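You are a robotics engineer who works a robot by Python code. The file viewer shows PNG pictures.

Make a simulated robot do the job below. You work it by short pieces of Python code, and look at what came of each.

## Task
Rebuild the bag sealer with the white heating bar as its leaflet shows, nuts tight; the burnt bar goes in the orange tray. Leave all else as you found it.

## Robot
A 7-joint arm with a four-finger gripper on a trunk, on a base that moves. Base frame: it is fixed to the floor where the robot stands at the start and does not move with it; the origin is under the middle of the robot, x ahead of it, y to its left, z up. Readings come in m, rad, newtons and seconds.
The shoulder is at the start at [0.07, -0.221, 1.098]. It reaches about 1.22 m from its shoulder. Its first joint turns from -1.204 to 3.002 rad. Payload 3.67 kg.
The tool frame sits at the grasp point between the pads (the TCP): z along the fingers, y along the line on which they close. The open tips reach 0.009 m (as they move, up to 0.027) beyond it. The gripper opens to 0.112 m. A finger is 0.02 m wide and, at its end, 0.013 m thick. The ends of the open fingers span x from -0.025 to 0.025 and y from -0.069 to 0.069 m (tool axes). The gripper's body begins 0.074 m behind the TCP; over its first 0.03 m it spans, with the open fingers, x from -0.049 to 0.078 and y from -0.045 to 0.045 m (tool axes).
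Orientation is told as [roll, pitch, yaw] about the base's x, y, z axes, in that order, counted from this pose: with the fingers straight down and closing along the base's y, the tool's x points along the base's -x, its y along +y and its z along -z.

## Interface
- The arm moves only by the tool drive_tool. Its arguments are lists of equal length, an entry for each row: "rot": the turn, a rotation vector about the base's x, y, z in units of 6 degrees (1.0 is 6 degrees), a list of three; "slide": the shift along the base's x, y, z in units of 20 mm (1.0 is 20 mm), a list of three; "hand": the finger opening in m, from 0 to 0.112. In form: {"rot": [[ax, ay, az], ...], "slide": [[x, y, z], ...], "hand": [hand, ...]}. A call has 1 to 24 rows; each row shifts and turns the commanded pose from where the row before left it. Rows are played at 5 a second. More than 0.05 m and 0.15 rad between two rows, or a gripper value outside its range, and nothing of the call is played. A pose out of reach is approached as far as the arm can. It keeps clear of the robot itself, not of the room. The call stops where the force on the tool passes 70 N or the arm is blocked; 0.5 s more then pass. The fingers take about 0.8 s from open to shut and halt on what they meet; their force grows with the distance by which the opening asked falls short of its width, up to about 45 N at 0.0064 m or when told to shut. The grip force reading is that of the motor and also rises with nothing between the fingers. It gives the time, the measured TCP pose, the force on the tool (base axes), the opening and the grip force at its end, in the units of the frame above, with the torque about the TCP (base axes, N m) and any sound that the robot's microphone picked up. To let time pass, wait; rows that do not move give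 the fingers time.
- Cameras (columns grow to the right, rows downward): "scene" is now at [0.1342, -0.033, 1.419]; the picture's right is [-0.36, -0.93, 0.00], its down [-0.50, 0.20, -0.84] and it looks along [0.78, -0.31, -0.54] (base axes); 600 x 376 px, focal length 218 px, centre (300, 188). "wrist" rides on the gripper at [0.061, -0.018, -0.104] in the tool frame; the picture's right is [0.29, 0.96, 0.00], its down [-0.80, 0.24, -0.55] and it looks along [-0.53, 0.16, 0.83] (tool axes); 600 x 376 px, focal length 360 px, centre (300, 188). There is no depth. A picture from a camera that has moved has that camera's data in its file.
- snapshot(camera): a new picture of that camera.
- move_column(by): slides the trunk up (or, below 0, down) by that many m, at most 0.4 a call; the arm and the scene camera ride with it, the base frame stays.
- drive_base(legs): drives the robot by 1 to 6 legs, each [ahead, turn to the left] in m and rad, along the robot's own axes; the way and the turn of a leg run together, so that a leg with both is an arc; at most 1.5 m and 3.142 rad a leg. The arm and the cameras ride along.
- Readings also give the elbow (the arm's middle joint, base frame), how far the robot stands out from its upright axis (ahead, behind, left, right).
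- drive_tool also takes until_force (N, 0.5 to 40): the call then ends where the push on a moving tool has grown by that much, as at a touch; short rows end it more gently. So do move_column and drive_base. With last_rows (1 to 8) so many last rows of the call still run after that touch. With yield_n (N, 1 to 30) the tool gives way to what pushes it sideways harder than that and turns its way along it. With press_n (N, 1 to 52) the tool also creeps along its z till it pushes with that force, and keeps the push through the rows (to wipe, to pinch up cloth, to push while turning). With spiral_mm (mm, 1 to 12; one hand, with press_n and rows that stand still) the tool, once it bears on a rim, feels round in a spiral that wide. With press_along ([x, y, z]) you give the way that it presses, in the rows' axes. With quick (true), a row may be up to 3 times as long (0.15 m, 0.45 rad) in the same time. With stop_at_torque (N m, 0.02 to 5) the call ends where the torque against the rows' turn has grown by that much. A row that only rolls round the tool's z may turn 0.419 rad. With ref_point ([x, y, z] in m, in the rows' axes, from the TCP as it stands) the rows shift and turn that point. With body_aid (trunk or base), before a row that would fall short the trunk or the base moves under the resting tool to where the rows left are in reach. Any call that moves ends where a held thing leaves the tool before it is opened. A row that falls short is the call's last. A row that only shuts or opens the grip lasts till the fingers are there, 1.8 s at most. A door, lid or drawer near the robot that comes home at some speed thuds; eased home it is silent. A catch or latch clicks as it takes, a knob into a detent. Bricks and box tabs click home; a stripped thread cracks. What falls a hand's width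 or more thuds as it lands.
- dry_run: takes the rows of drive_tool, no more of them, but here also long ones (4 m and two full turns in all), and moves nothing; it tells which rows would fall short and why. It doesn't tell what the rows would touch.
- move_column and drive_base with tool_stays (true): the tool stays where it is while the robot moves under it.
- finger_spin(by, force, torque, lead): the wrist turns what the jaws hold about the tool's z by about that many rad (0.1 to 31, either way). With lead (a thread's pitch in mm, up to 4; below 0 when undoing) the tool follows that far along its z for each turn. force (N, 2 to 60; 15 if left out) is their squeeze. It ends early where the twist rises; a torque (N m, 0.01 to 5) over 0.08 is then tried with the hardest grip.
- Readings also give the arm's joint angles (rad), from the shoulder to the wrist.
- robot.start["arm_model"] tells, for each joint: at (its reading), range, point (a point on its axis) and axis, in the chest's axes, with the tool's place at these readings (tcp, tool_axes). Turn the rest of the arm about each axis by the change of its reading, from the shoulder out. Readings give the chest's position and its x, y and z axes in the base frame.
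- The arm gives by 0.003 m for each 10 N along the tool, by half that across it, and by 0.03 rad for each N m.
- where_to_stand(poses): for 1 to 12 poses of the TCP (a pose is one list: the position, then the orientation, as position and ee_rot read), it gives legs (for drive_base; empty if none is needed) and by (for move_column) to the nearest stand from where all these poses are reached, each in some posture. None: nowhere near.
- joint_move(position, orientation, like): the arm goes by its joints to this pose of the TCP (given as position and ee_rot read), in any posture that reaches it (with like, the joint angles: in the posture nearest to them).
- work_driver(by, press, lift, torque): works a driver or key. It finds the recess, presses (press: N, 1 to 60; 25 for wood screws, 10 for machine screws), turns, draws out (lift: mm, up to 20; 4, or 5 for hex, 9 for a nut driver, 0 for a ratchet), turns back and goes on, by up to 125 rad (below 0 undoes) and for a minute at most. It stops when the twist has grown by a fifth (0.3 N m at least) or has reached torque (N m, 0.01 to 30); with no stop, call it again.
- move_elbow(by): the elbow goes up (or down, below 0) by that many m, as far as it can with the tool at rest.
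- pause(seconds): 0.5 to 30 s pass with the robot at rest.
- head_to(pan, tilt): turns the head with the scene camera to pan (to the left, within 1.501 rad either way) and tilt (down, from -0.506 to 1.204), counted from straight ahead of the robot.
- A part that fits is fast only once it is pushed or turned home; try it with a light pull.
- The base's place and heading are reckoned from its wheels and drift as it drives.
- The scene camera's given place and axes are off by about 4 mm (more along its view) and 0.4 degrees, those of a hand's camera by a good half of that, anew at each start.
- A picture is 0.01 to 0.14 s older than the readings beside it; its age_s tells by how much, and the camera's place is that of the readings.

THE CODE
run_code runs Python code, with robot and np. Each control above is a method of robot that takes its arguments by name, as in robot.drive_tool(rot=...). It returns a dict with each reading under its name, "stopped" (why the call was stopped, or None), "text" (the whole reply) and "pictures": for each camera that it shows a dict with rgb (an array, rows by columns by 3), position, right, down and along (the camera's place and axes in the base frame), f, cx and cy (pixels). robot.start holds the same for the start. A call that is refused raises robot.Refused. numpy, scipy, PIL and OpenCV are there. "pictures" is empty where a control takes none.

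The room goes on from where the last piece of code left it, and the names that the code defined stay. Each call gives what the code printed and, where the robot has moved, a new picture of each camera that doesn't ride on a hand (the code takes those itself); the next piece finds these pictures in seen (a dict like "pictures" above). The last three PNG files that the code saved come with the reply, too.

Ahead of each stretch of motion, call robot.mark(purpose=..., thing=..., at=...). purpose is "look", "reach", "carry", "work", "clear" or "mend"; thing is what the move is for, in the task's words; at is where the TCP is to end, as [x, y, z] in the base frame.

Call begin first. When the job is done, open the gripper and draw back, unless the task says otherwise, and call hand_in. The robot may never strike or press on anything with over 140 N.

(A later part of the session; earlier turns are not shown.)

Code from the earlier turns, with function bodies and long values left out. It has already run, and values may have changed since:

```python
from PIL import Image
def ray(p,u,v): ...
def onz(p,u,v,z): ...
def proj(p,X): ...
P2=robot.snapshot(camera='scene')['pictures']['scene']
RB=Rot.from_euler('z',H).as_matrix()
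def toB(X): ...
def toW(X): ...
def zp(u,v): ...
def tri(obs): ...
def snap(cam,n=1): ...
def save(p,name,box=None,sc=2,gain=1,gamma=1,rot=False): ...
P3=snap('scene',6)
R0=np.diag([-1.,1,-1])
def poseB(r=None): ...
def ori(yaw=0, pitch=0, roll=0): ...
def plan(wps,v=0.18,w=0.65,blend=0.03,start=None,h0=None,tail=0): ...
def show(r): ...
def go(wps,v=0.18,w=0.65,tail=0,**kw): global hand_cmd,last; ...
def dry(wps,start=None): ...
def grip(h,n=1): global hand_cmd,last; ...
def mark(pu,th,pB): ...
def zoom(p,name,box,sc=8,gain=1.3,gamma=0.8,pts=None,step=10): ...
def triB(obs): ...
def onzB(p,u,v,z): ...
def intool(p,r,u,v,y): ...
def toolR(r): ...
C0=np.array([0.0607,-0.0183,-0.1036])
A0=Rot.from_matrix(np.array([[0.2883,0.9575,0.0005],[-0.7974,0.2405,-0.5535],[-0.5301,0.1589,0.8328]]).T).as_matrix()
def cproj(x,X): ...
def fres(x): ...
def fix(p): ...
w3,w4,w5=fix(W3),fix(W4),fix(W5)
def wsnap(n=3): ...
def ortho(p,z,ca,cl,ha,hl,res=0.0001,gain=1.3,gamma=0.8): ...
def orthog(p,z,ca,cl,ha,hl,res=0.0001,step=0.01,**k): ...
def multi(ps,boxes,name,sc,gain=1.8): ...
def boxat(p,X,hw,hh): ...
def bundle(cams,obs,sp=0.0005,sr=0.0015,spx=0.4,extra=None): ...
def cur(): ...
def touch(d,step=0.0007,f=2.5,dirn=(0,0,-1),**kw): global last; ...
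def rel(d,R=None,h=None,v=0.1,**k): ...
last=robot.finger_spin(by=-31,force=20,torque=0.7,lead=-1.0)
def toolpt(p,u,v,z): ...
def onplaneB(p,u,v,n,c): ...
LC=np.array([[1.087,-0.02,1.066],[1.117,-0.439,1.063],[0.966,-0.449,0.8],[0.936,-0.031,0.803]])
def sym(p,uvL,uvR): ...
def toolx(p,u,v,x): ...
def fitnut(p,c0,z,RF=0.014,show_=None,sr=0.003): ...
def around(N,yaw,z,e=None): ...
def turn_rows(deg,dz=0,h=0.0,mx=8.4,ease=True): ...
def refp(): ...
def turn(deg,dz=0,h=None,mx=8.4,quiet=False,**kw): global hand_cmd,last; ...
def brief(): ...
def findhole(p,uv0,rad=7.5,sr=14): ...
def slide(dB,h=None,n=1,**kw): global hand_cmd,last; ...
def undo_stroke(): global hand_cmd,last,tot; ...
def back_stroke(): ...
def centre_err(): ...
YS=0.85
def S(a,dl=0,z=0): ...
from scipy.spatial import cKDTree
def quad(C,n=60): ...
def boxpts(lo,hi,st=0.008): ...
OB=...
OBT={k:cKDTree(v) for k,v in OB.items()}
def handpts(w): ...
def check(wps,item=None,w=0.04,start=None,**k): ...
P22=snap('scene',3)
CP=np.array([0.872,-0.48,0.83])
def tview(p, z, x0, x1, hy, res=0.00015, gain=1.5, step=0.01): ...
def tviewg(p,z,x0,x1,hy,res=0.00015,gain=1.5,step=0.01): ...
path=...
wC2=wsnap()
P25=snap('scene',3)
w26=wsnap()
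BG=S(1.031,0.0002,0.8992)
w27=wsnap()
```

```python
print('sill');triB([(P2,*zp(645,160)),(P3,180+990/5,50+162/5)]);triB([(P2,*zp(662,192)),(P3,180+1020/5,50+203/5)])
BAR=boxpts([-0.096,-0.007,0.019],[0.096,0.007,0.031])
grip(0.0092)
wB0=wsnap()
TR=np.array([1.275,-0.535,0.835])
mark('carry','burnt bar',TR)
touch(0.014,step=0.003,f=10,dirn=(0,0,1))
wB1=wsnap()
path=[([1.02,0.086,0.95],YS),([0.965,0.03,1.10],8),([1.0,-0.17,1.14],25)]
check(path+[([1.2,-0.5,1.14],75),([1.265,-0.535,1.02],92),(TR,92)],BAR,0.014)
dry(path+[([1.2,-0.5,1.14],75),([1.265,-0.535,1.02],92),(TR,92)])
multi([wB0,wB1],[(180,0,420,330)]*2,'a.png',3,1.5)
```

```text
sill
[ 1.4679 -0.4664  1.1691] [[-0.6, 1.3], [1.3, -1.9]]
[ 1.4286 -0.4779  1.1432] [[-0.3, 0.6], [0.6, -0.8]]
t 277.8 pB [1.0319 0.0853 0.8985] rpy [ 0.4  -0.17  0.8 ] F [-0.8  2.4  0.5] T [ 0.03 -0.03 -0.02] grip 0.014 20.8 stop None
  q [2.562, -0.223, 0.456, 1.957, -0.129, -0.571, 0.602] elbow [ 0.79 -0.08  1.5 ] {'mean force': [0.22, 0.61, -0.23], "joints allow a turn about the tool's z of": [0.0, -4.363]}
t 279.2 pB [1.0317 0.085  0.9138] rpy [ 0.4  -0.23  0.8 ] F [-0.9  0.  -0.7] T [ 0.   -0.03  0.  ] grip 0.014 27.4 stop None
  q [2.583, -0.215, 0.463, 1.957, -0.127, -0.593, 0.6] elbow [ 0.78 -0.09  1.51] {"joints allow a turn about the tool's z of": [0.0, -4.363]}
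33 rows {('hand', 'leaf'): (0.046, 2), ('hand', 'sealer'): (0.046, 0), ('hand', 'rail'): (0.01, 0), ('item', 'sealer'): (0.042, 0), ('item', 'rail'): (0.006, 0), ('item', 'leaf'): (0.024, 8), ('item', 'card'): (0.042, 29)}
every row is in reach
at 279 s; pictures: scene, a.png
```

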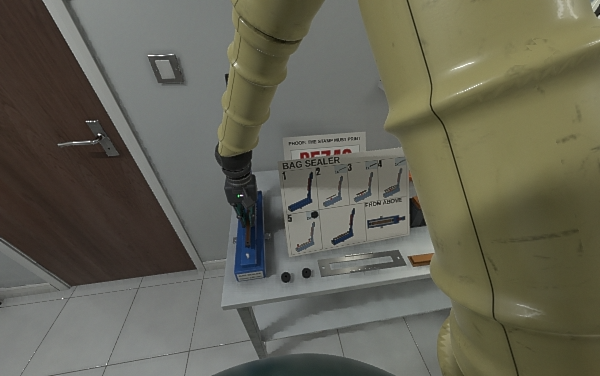

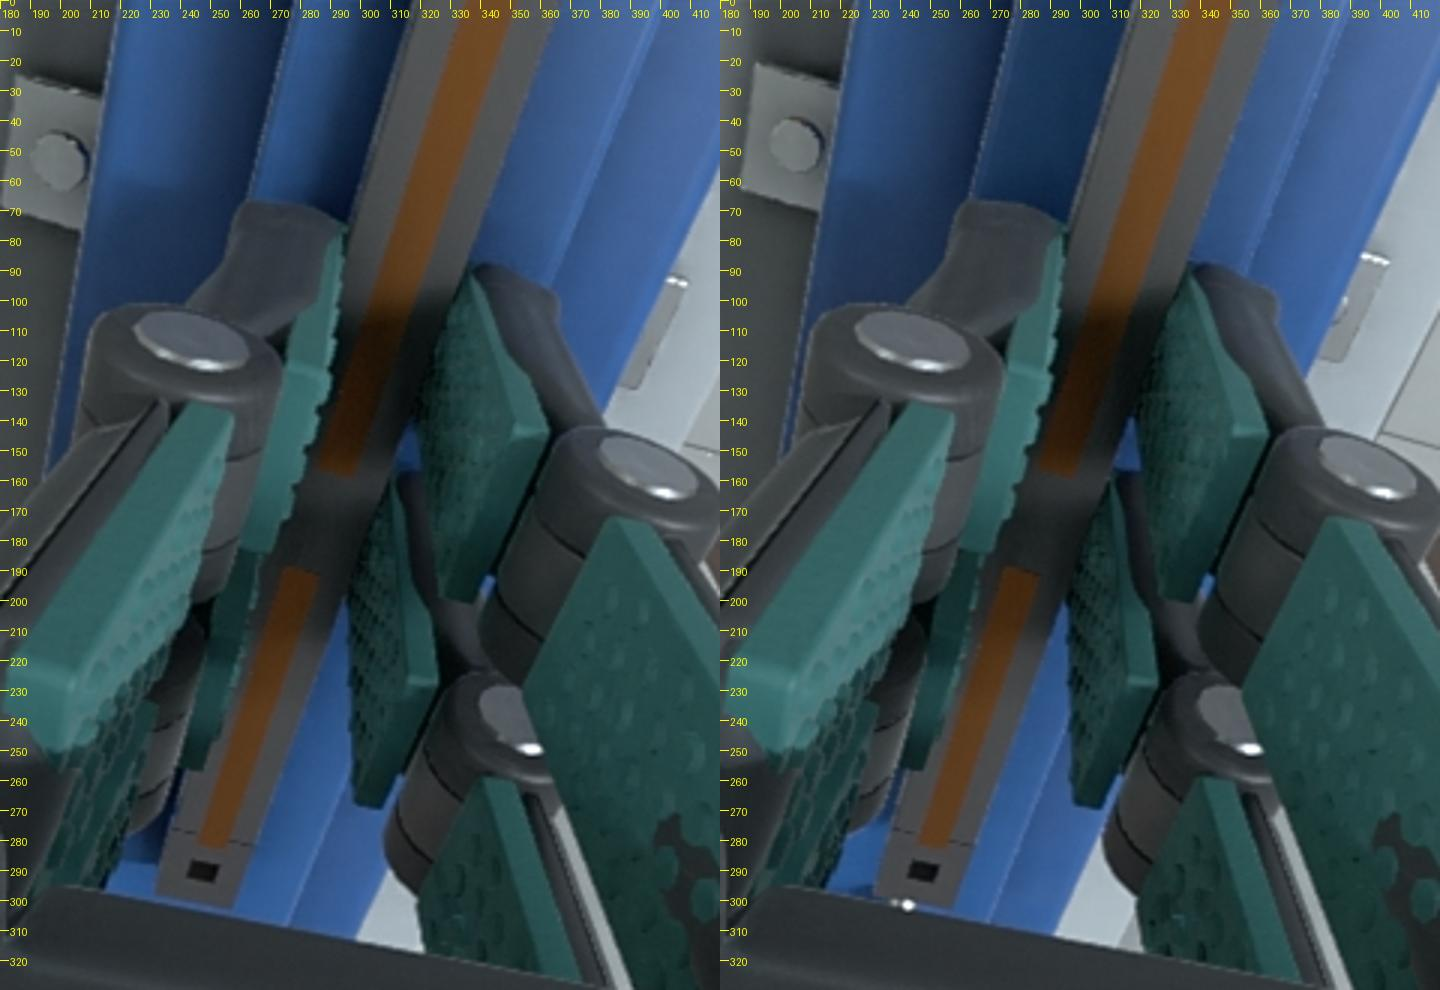

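```python
def camat(p,R):
    Rt=RB@R@R0;A=Rt@A0;return dict(position=toW(p)+Rt@C0,right=A[:,0],down=A[:,1],along=A[:,2],f=359.9,cx=300,cy=188)
def LP(u,v):
    u/=1260;v/=900;return (1-v)*((1-u)*LC[0]+u*LC[1])+v*((1-u)*LC[3]+u*LC[2])
for p,y in [([0.99,-0.05,1.13],10),([1.0,-0.07,1.13],0),([1.0,-0.08,1.135],15),([1.03,-0.3,1.14],25)]:
    c=camat(p,ori(y));print(p,y,[proj(c,toW(LP(*uv))).round().tolist() for uv in [(460,380),(565,130),(760,380),(1060,380)]])
path=[([1.02,0.086,0.95],YS),([0.96,0.05,1.09],3),([0.99,-0.06,1.135],5)]
check(path,BAR,0.014)
go(path,v=0.2)
w28=wsnap()
save(w28,'a.png',None,2.5,1.3,0.8,True)
P28=snap('scene',3);save(P28,'b.png',(215,170,300,290),9,1.5)
```

```text
[0.99, -0.05, 1.13] 10 [[114.0, 25.0], [-10.0, 93.0], [-42.0, -38.0], [-227.0, -114.0]]
[1.0, -0.07, 1.13] 0 [[149.0, 53.0], [53.0, 136.0], [7.0, 21.0], [-150.0, -14.0]]
[1.0, -0.08, 1.135] 15 [[161.0, 17.0], [42.0, 76.0], [10.0, -61.0], [-176.0, -157.0]]
[1.03, -0.3, 1.14] 25 [[399.0, 147.0], [347.0, 206.0], [312.0, 79.0], [203.0, -7.0]]
11 rows {('hand', 'leaf'): (0.05, 2), ('hand', 'sealer'): (0.045, 0), ('hand', 'rail'): (0.009, 0), ('item', 'sealer'): (0.04, 0), ('item', 'rail'): (0.004, 0), ('item', 'leaf'): (0.026, 8)}
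t 281.7 pB [ 0.9898 -0.0588  1.1349] rpy [-0.11  0.29  4.64] F [-0.1  0.3 -1.2] T [-0.01  0.    0.01] grip 0.014 27.7 stop None
  q [2.943, 0.103, 0.405, 2.046, -0.211, -0.967, 0.433] elbow [ 0.63 -0.26  1.6 ] {"joints allow a turn about the tool's z of": [2.618, -4.189]}
at 282 s; pictures: scene, a.png, b.png
```

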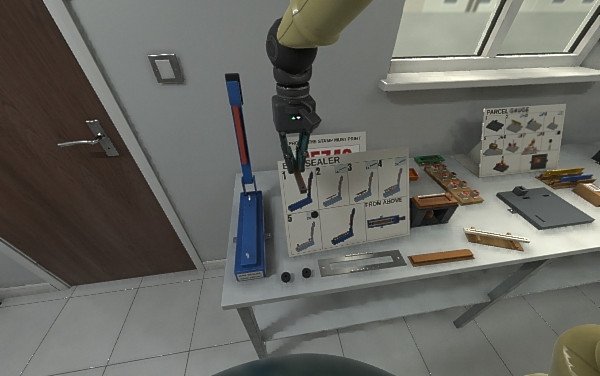

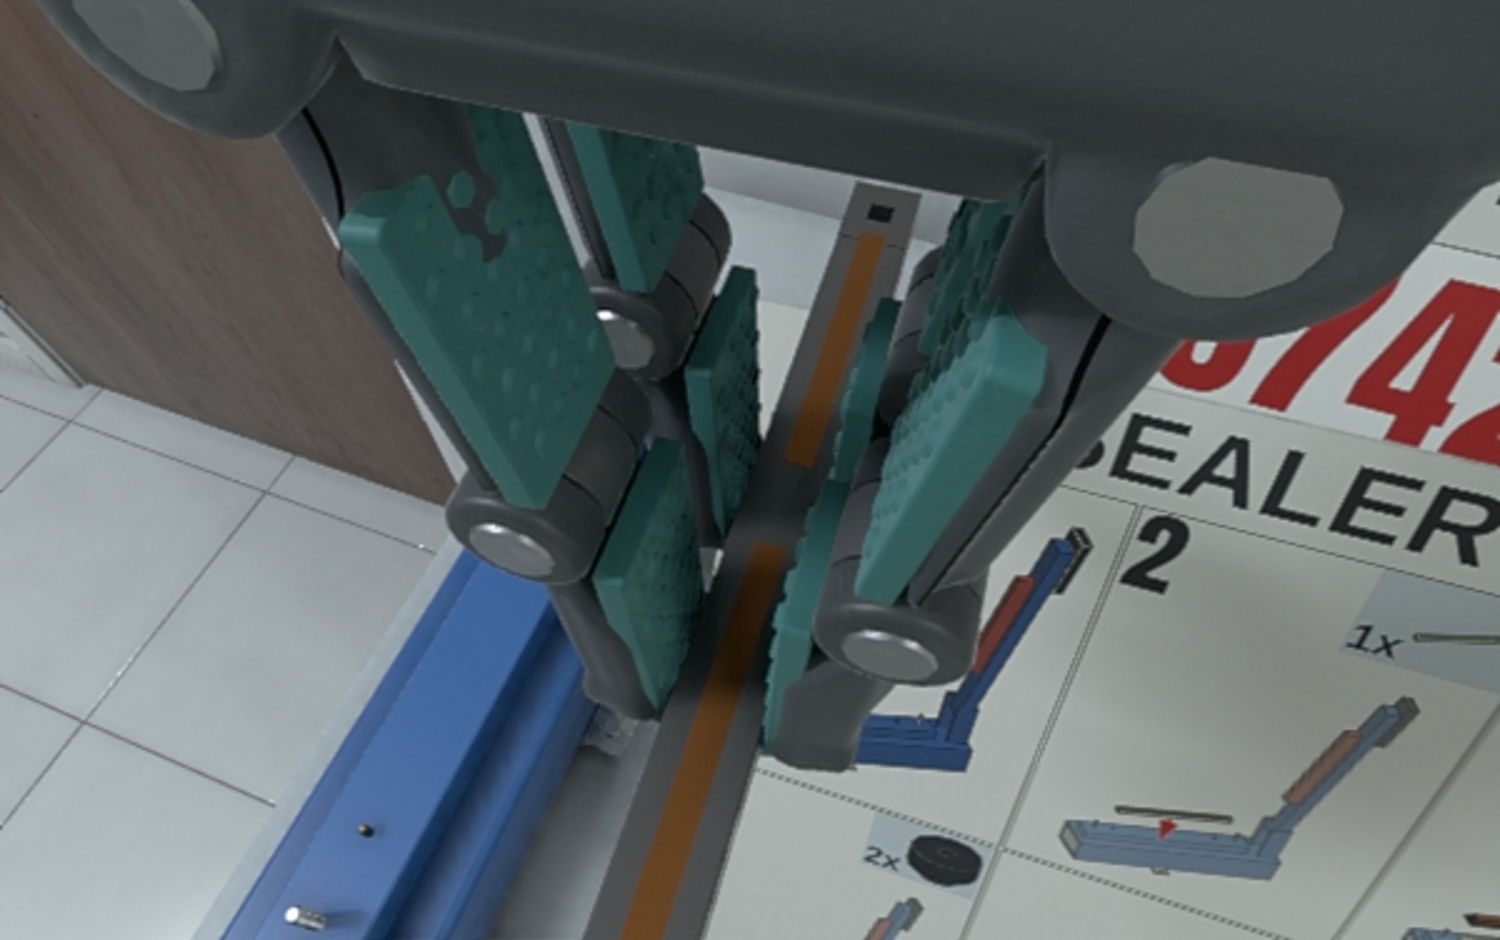

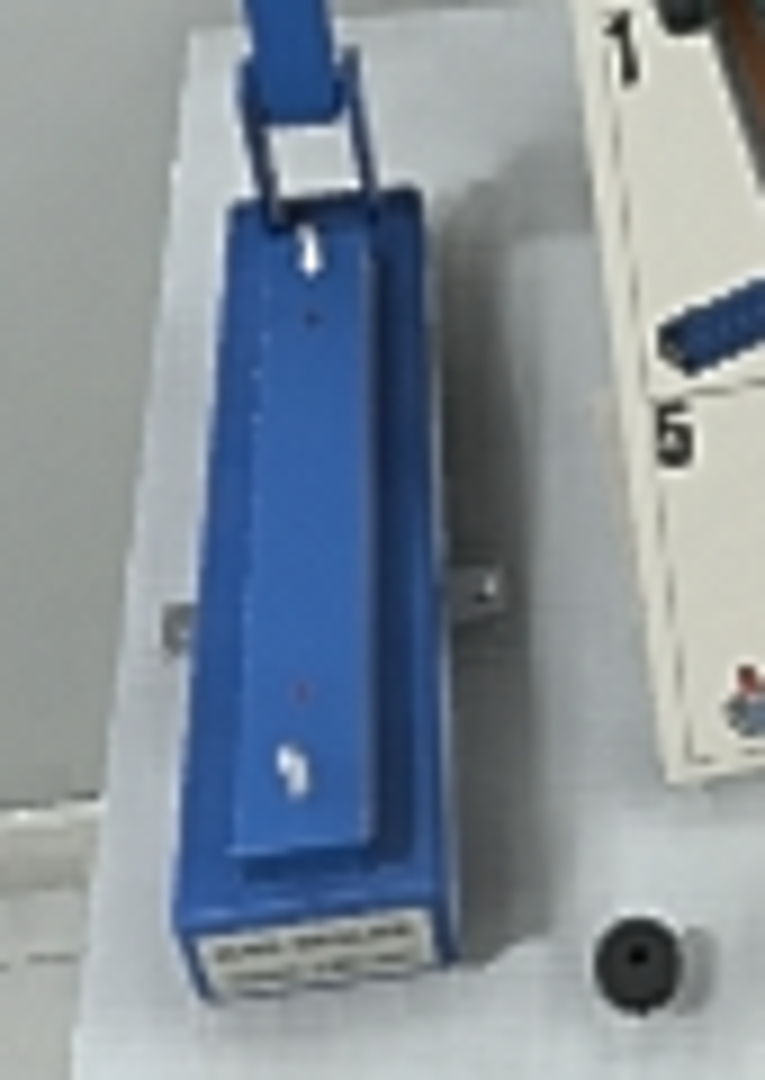

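```python
save(w28,'b.png',(0,0,200,150),7,1.5,0.8,True)
for p,y in [([1.13,-0.42,1.135],60),([1.13,-0.5,1.135],80),([1.15,-0.53,1.12],88),([1.17,-0.4,1.135],50)]:
    c=camat(p,ori(y));print(p,y,[proj(c,toW(X)).round().tolist() for X in [(1.24,-0.64,0.83),(1.31,-0.645,0.83),(1.23,-0.42,0.83),(1.3,-0.42,0.83)]])
path=[([1.13,-0.51,1.13],82)]
check(path,BAR,0.014)
go(path,v=0.22)
w29=wsnap()
zoom(w29,'a.png',(0,0,600,376),2.5,step=50)
```

```text
[1.13, -0.42, 1.135] 60 [[91.0, -251.0], [6.0, -230.0], [210.0, 45.0], [150.0, 60.0]]
[1.13, -0.5, 1.135] 80 [[186.0, -183.0], [96.0, -206.0], [205.0, 86.0], [143.0, 79.0]]
[1.15, -0.53, 1.12] 88 [[227.0, -149.0], [138.0, -188.0], [208.0, 106.0], [145.0, 91.0]]
[1.17, -0.4, 1.135] 50 [[87.0, -259.0], [12.0, -215.0], [240.0, 27.0], [184.0, 55.0]]
15 rows {('item', 'leaf'): (0.036, 12), ('hand', 'leaf'): (0.041, 9)}
t 285.3 pB [ 1.1296 -0.511   1.1288] rpy [-0.11  0.11 82.16] F [ 0.7 -0.  -0.4] T [ 0.01 -0.   -0.02] grip 0.014 27.6 stop None
  q [2.766, 0.808, 0.257, 1.607, -0.866, -1.361, -1.216] elbow [ 0.66 -0.58  1.43] {"joints allow a turn about the tool's z of": [5.585, -1.92]}
at 285 s; pictures: scene, b.png, a.png
```

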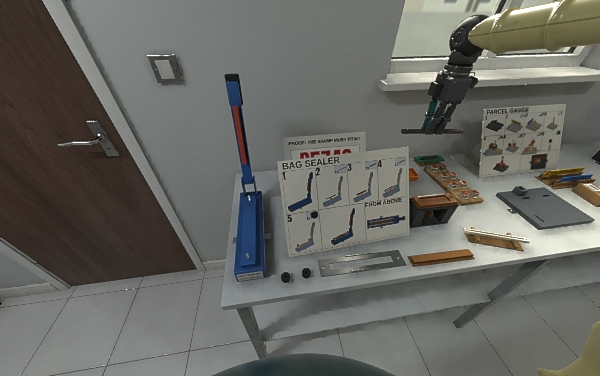

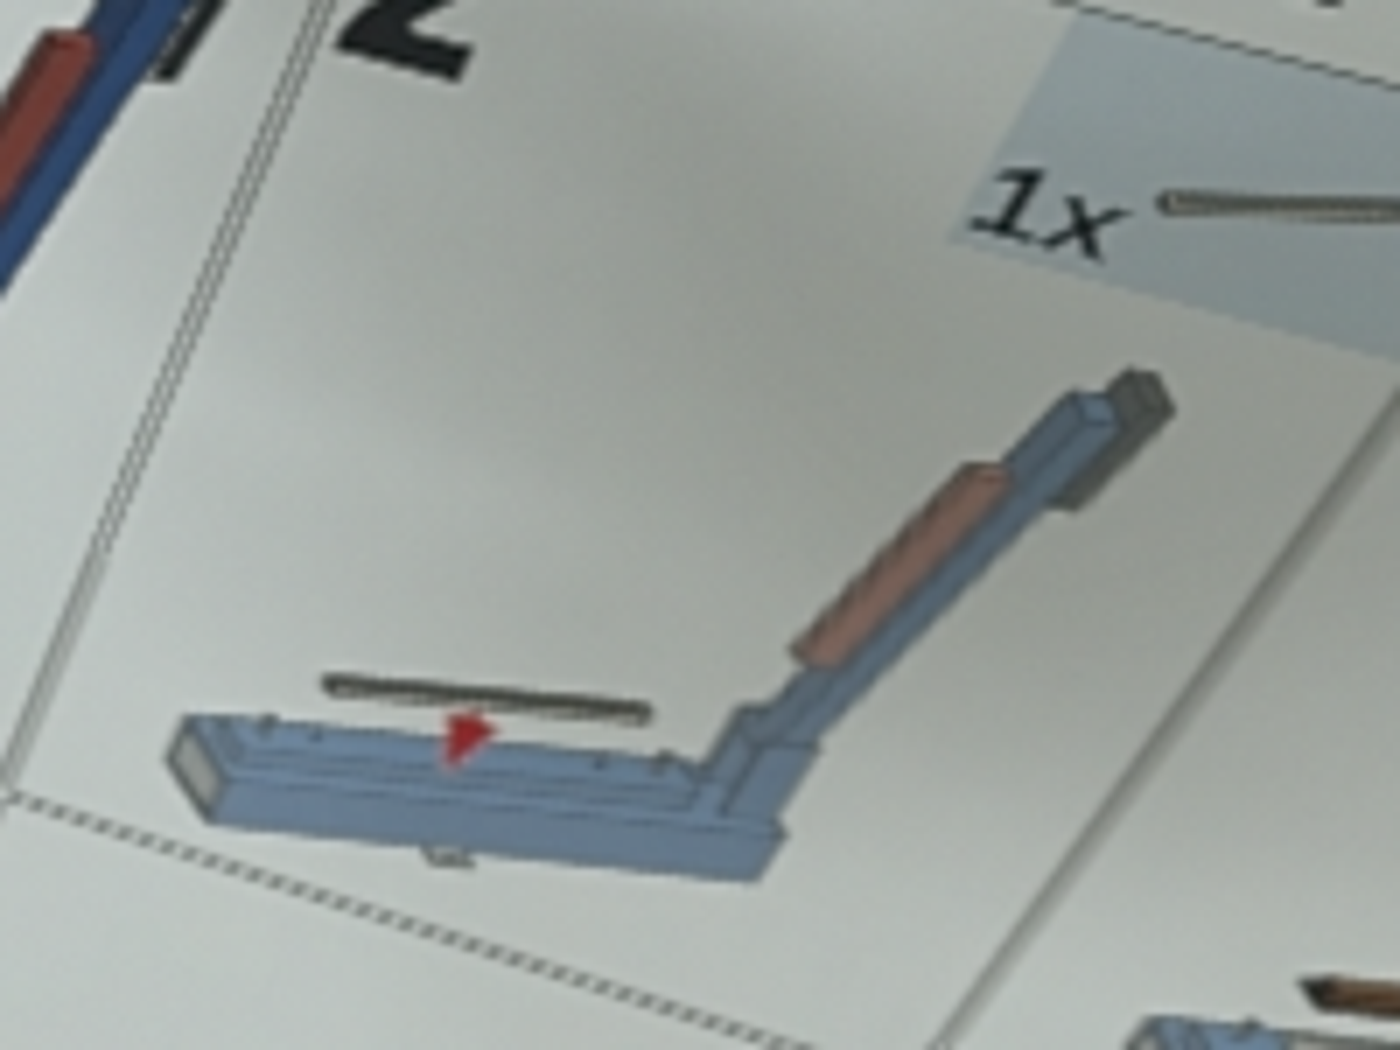

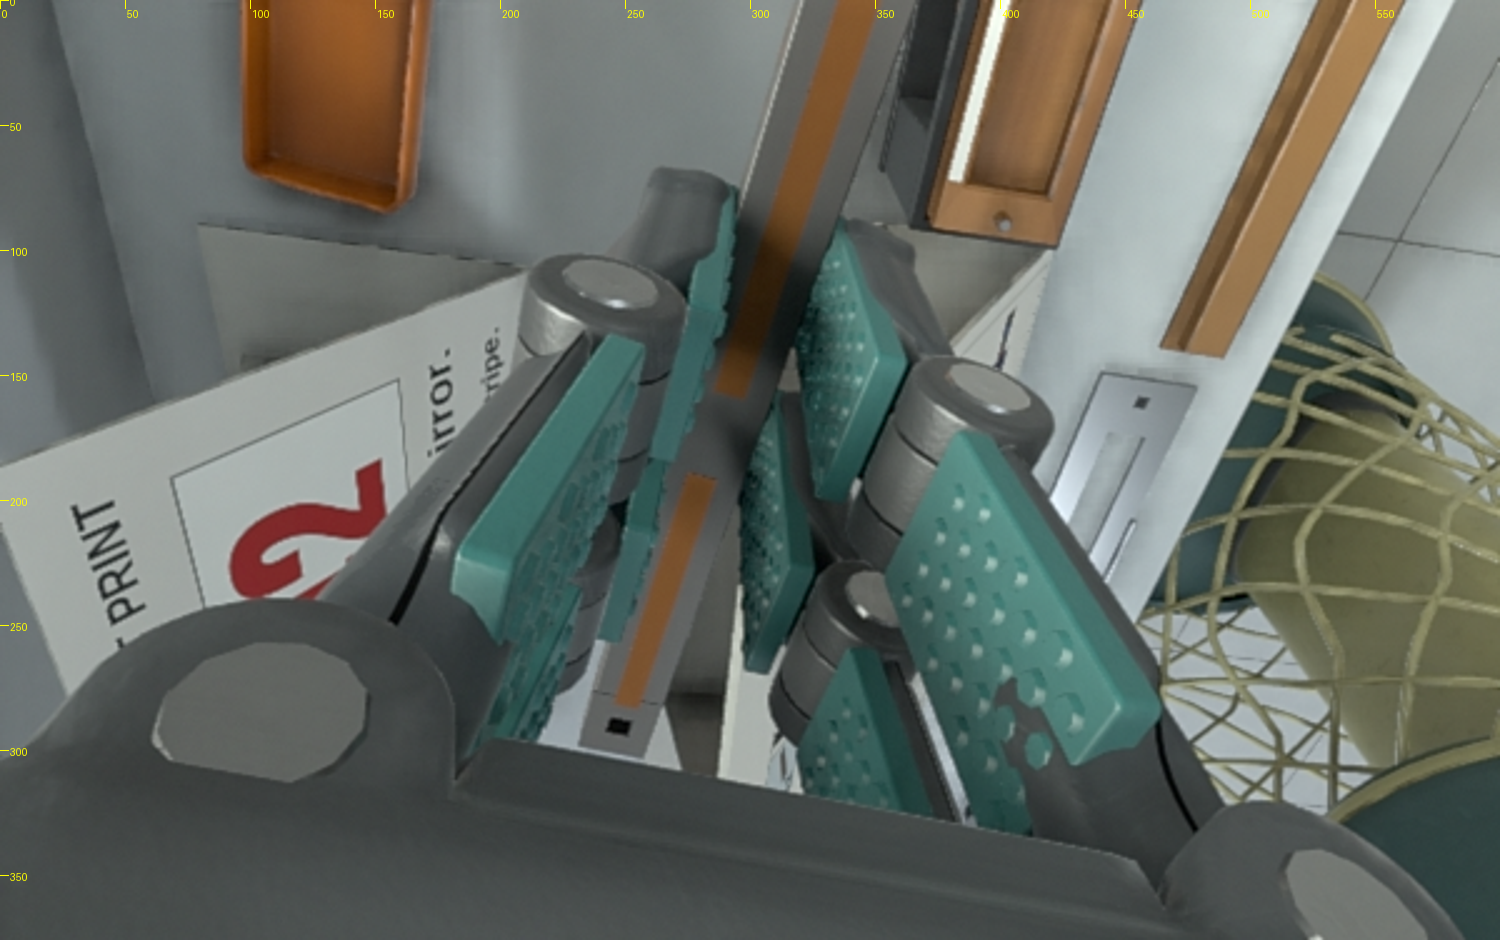

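```python
Image.fromarray(np.hstack([orthog(w29,0.825,1.29,-0.46,0.1,0.1,0.0003,step=0.02),orthog(P2,0.825,1.29,-0.6,0.1,0.1,0.0003,step=0.02)])).save('a.png')
Image.fromarray(orthog(P3,0.825,1.29,-0.6,0.1,0.1,0.0003,step=0.02)).save('b.png')
```

```text
at 285 s; pictures: a.png, b.png
```

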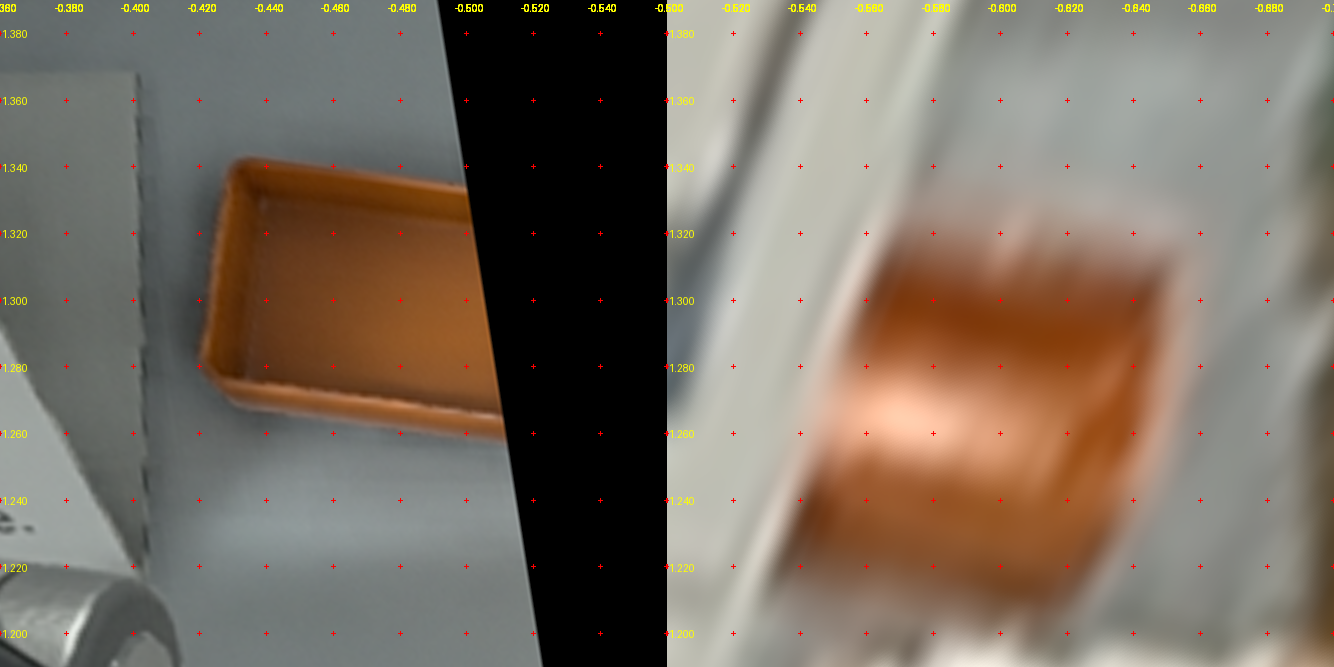

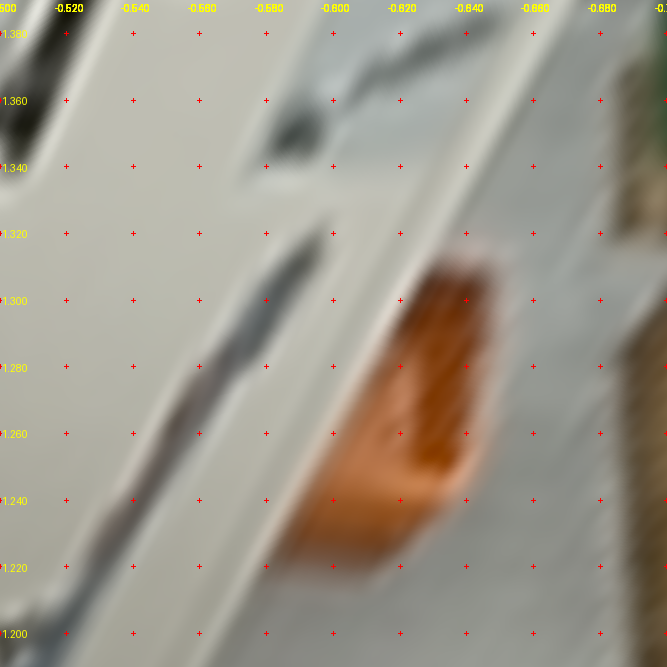

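```python
P29=snap('scene',4)
multi([P3,P2],[(370,55,430,115),(300,75,360,135)],'a.png',12,1.1)
print('wall from wrist',onzB(w29,55/2.5,0,0.8),onzB(w29,152/2.5,395/2.5,0.8))
print('wall foot',onzB(w3,700/2.5,350/2.5,0),onzB(w3,700/2.5,385/2.5,0.08))
```

```text
wall from wrist [ 1.42534605 -0.4828342   0.8       ] [ 1.42408912 -0.28726973  0.8       ]
wall foot [1.43159291 0.30960497 0.        ] [1.4449388  0.31712914 0.08      ]
at 285 s; pictures: a.png
```

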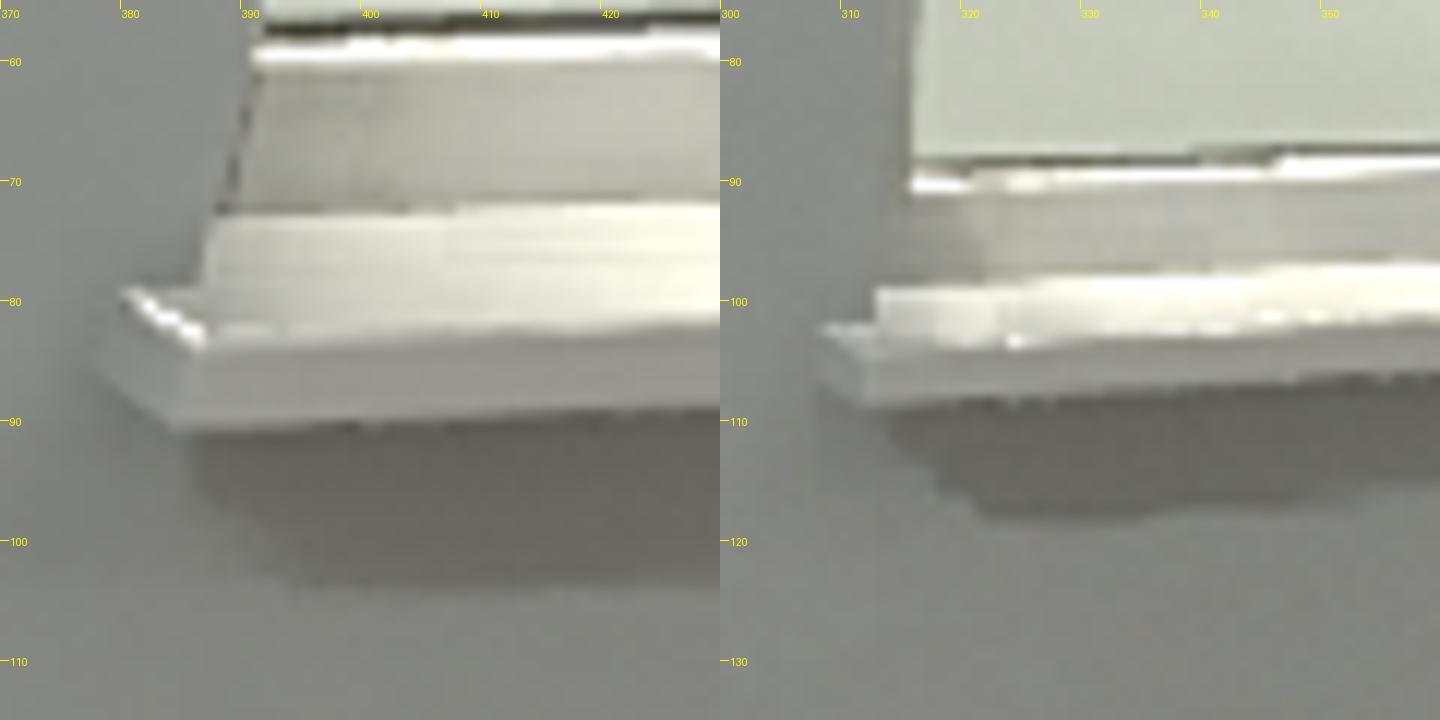

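```python
b=onplaneB(P3,380,79,[1,0,0],1.445);print(b,onzB(P3,386,84,b[2]))
TR=np.array([1.294,-0.536,0.835])
OB['sill']=boxpts([1.375,-1.0,1.14],[1.445,-0.45,1.18],0.015);OBT['sill']=cKDTree(OB['sill'])
path=[([1.22,-0.53,1.06],82),([1.285,-0.536,0.91],82),([*TR[:2],0.872],82,None,0.1)]
check(path,BAR,0.014)
go(path,v=0.2)
w30=wsnap()
zoom(w30,'a.png',(0,0,600,376),2,step=50)
Image.fromarray(tviewg(w30,0.047,-0.13,0.05,0.06,0.0002)).save('b.png')
```

```text
[ 1.445      -0.45655961  1.18024636] [ 1.37379412 -0.44886974  1.18024636]
12 rows {('hand', 'leaf'): (0.057, 0), ('item', 'leaf'): (0.037, 0), ('hand', 'sill'): (0.025, 11), ('item', 'card'): (0.042, 7)}
t 287.9 pB [ 1.2964 -0.5376  0.8728] rpy [ 0.   -0.34 82.22] F [-0.5  0.8 -1. ] T [-0.03 -0.    0.02] grip 0.014 27.6 stop None
  q [2.138, 0.698, 0.398, 1.203, -0.801, -1.098, -1.379] elbow [ 0.85 -0.54  1.29] {"joints allow a turn about the tool's z of": [5.236, -1.745]}
at 288 s; pictures: scene, a.png, b.png
```

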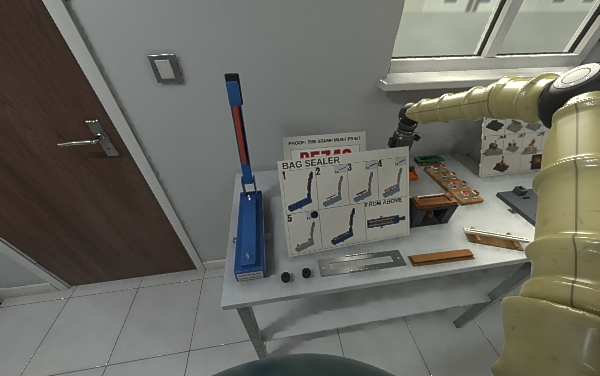

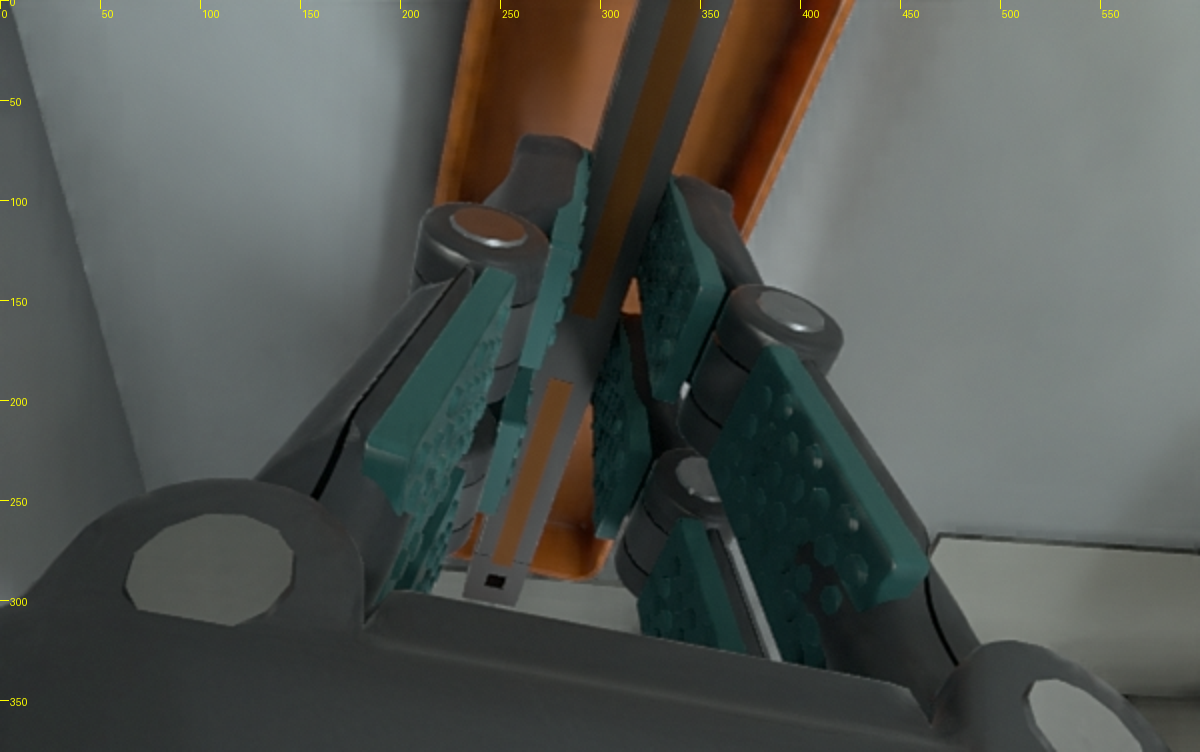

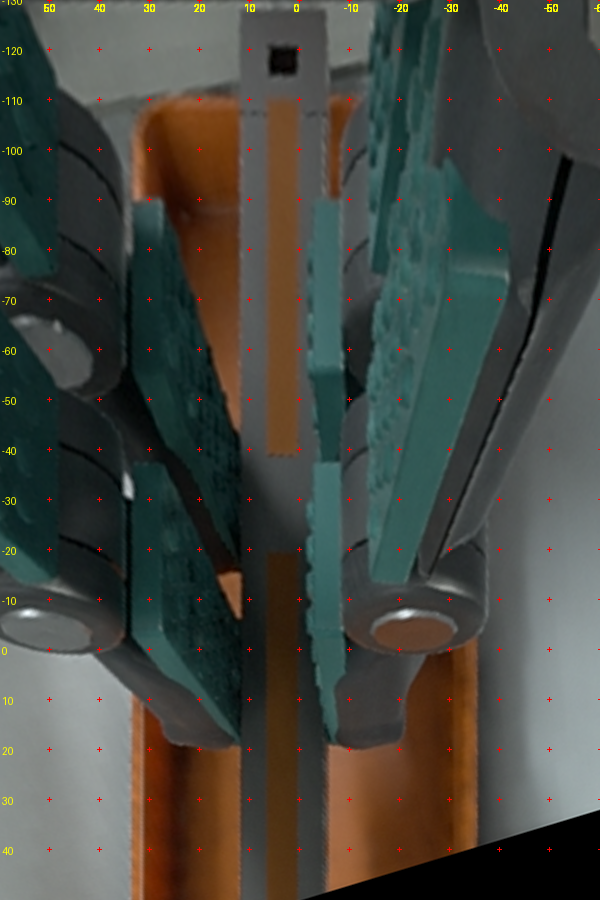

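```python
p,R=poseB()
go([([p[0]+0.0005,p[1]-0.001,0.838],None)],v=0.03,until_force=4)
if not last['stopped']: touch(0.009,step=0.001)
mark('clear','burnt bar',[*TR[:2],0.88])
grip(0.0195)
w31=wsnap()
p,R=poseB()
go([([p[0],p[1],0.885],None)],v=0.08)
w32=wsnap()
multi([w31,w32],[(180,0,460,330)]*2,'a.png',2.7,1.5)
print([onzB(P22,400+u/9,150+v/9,0.83).round(3) for u,v in [(607,714),(1138,803)]])
triB([(P22,400+607/9,150+714/9),(P2,320+615/12,145+549/12)]);triB([(P22,400+1138/9,150+803/9),(P2,320+1032/12,145+578/12)])
```

```text
t 289.9 pB [ 1.295  -0.5379  0.8368] rpy [ 0.   -0.34 82.22] F [ 0.5  0.3 -0.3] T [-0.02  0.    0.03] grip 0.014 28.1 stop None
  q [2.093, 0.695, 0.394, 1.197, -0.798, -1.056, -1.382] elbow [ 0.86 -0.53  1.28] {"joints allow a turn about the tool's z of": [5.236, -1.745]}
t 291.9 pB [ 1.2951 -0.5357  0.833 ] rpy [ 0.   -0.34 82.22] F [-0.6 -0.4 -0.8] T [-0.04 -0.04 -0.03] grip 0.014 27.8 stop stopped in row 7: the force on the tool changed by as much as was asked; the commanded pose now lies on the row's line, as far along as the tool got
  q [2.087, 0.695, 0.393, 1.199, -0.798, -1.049, -1.381] elbow [ 0.87 -0.53  1.27] {"joints allow a turn about the tool's z of": [5.236, -1.745], 'stopped in row 7': "the force on the tool changed by as much as was asked; the commanded pose now lies on the row's line, as far along as the tool got"}
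t 292.4 pB [ 1.2954 -0.5354  0.8337] rpy [ 0.   -0.34 82.22] F [-0.   0.3 -0.2] T [ 0.03  0.03 -0.01] grip 0.0195 0.0 stop None
  q [2.086, 0.693, 0.394, 1.196, -0.796, -1.051, -1.384] elbow [ 0.86 -0.54  1.27] {'mean force': [0.63, -0.15, 0.17], "joints allow a turn about the tool's z of": [5.236, -1.745]}
t 293.7 pB [ 1.2963 -0.5366  0.8839] rpy [ 0.   -0.34 82.22] F [ 0.5 -0.8  0.1] T [ 0.01  0.   -0.04] grip 0.0195 0.1 stop None
  q [2.154, 0.689, 0.384, 1.199, -0.784, -1.108, -1.388] elbow [ 0.86 -0.53  1.29] {"joints allow a turn about the tool's z of": [5.236, -1.745]}
[array([ 0.942, -0.632,  0.83 ]), array([ 0.878, -0.791,  0.83 ])]
[ 0.9473 -0.6423  0.8228] [[0.4, -0.3], [-0.2, 0.2]]
[ 0.8846 -0.8065  0.8186] [[-0.1, 0.0], [0.0, -0.0]]
at 294 s; pictures: scene, a.png
```

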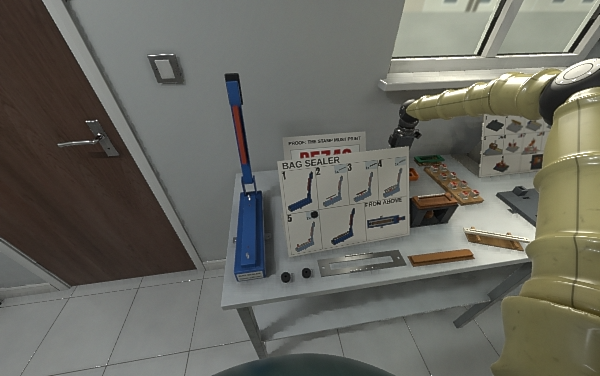

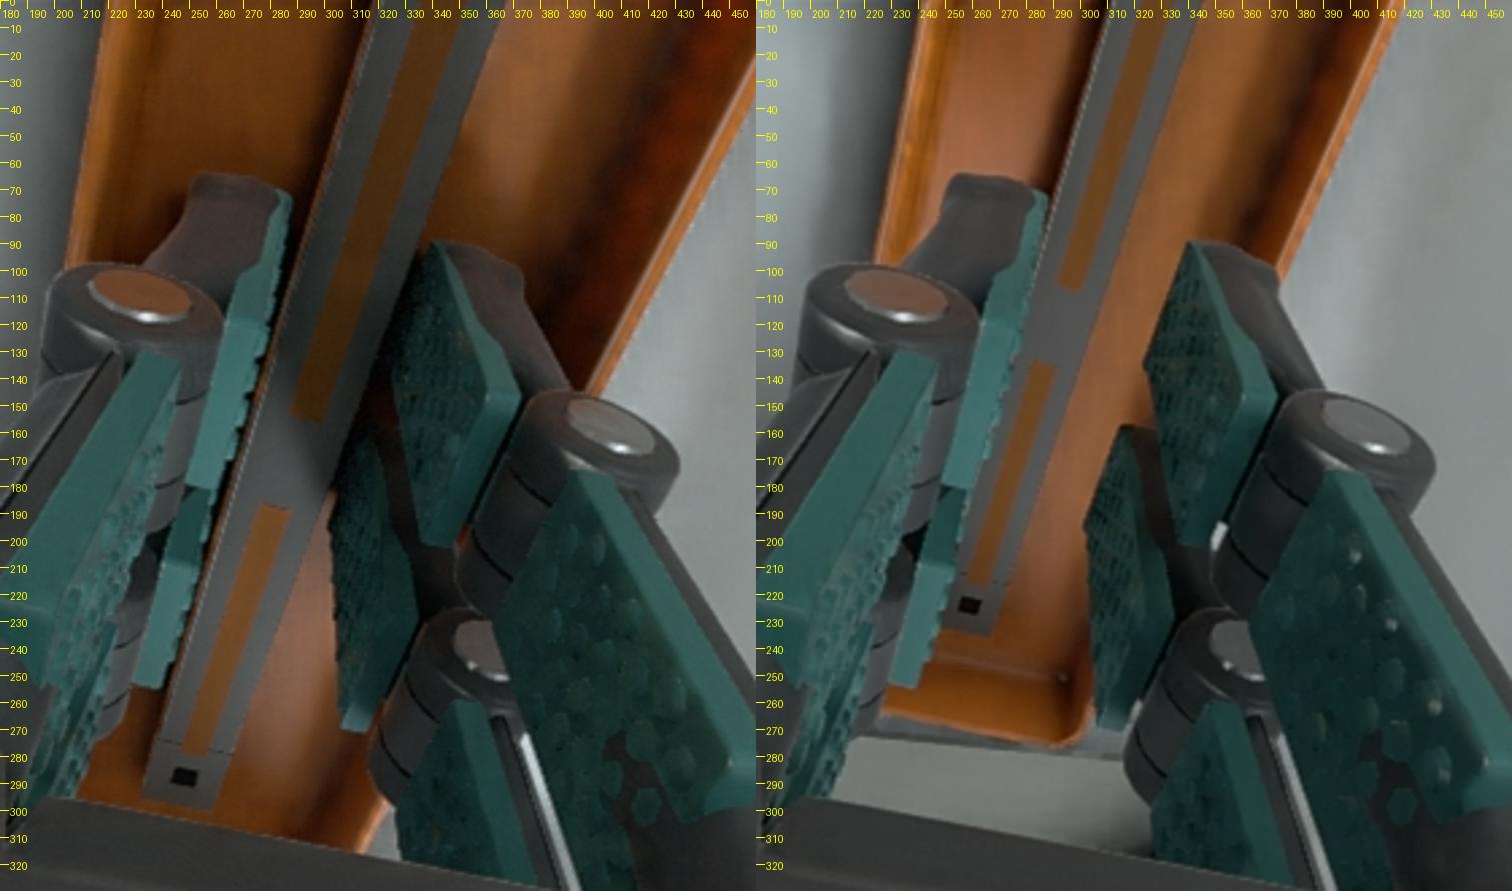

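```python
mark('reach','white heating bar',[0.896,-0.765,0.845])
path=[([1.23,-0.59,0.97],80),([0.99,-0.745,0.97],70,0.03),([0.892,-0.775,0.895],68.7,0.032)]
check(path,None,0.03)
go(path,v=0.22)
w33=wsnap()
zoom(w33,'a.png',(150,0,450,320),4,1.0,1.0,step=50)
Image.fromarray(tviewg(w33,0.07,-0.16,0.06,0.04,0.0002,gain=1.0)).save('b.png')
```

```text
17 rows {('hand', 'sill'): (0.03, 0), ('hand', 'stamp'): (0.026, 7)}
t 297.2 pB [ 0.8906 -0.7765  0.895 ] rpy [ 0.17  0.   68.47] F [-0.7  0.3 -0.2] T [-0.03 -0.01  0.04] grip 0.0322 0.0 stop None
  q [2.897, 0.714, -0.738, 1.785, -0.49, -0.724, -1.747] elbow [ 0.61 -0.57  1.46] {"joints allow a turn about the tool's z of": [5.934, -1.222]}
at 297 s; pictures: scene, a.png, b.png
```

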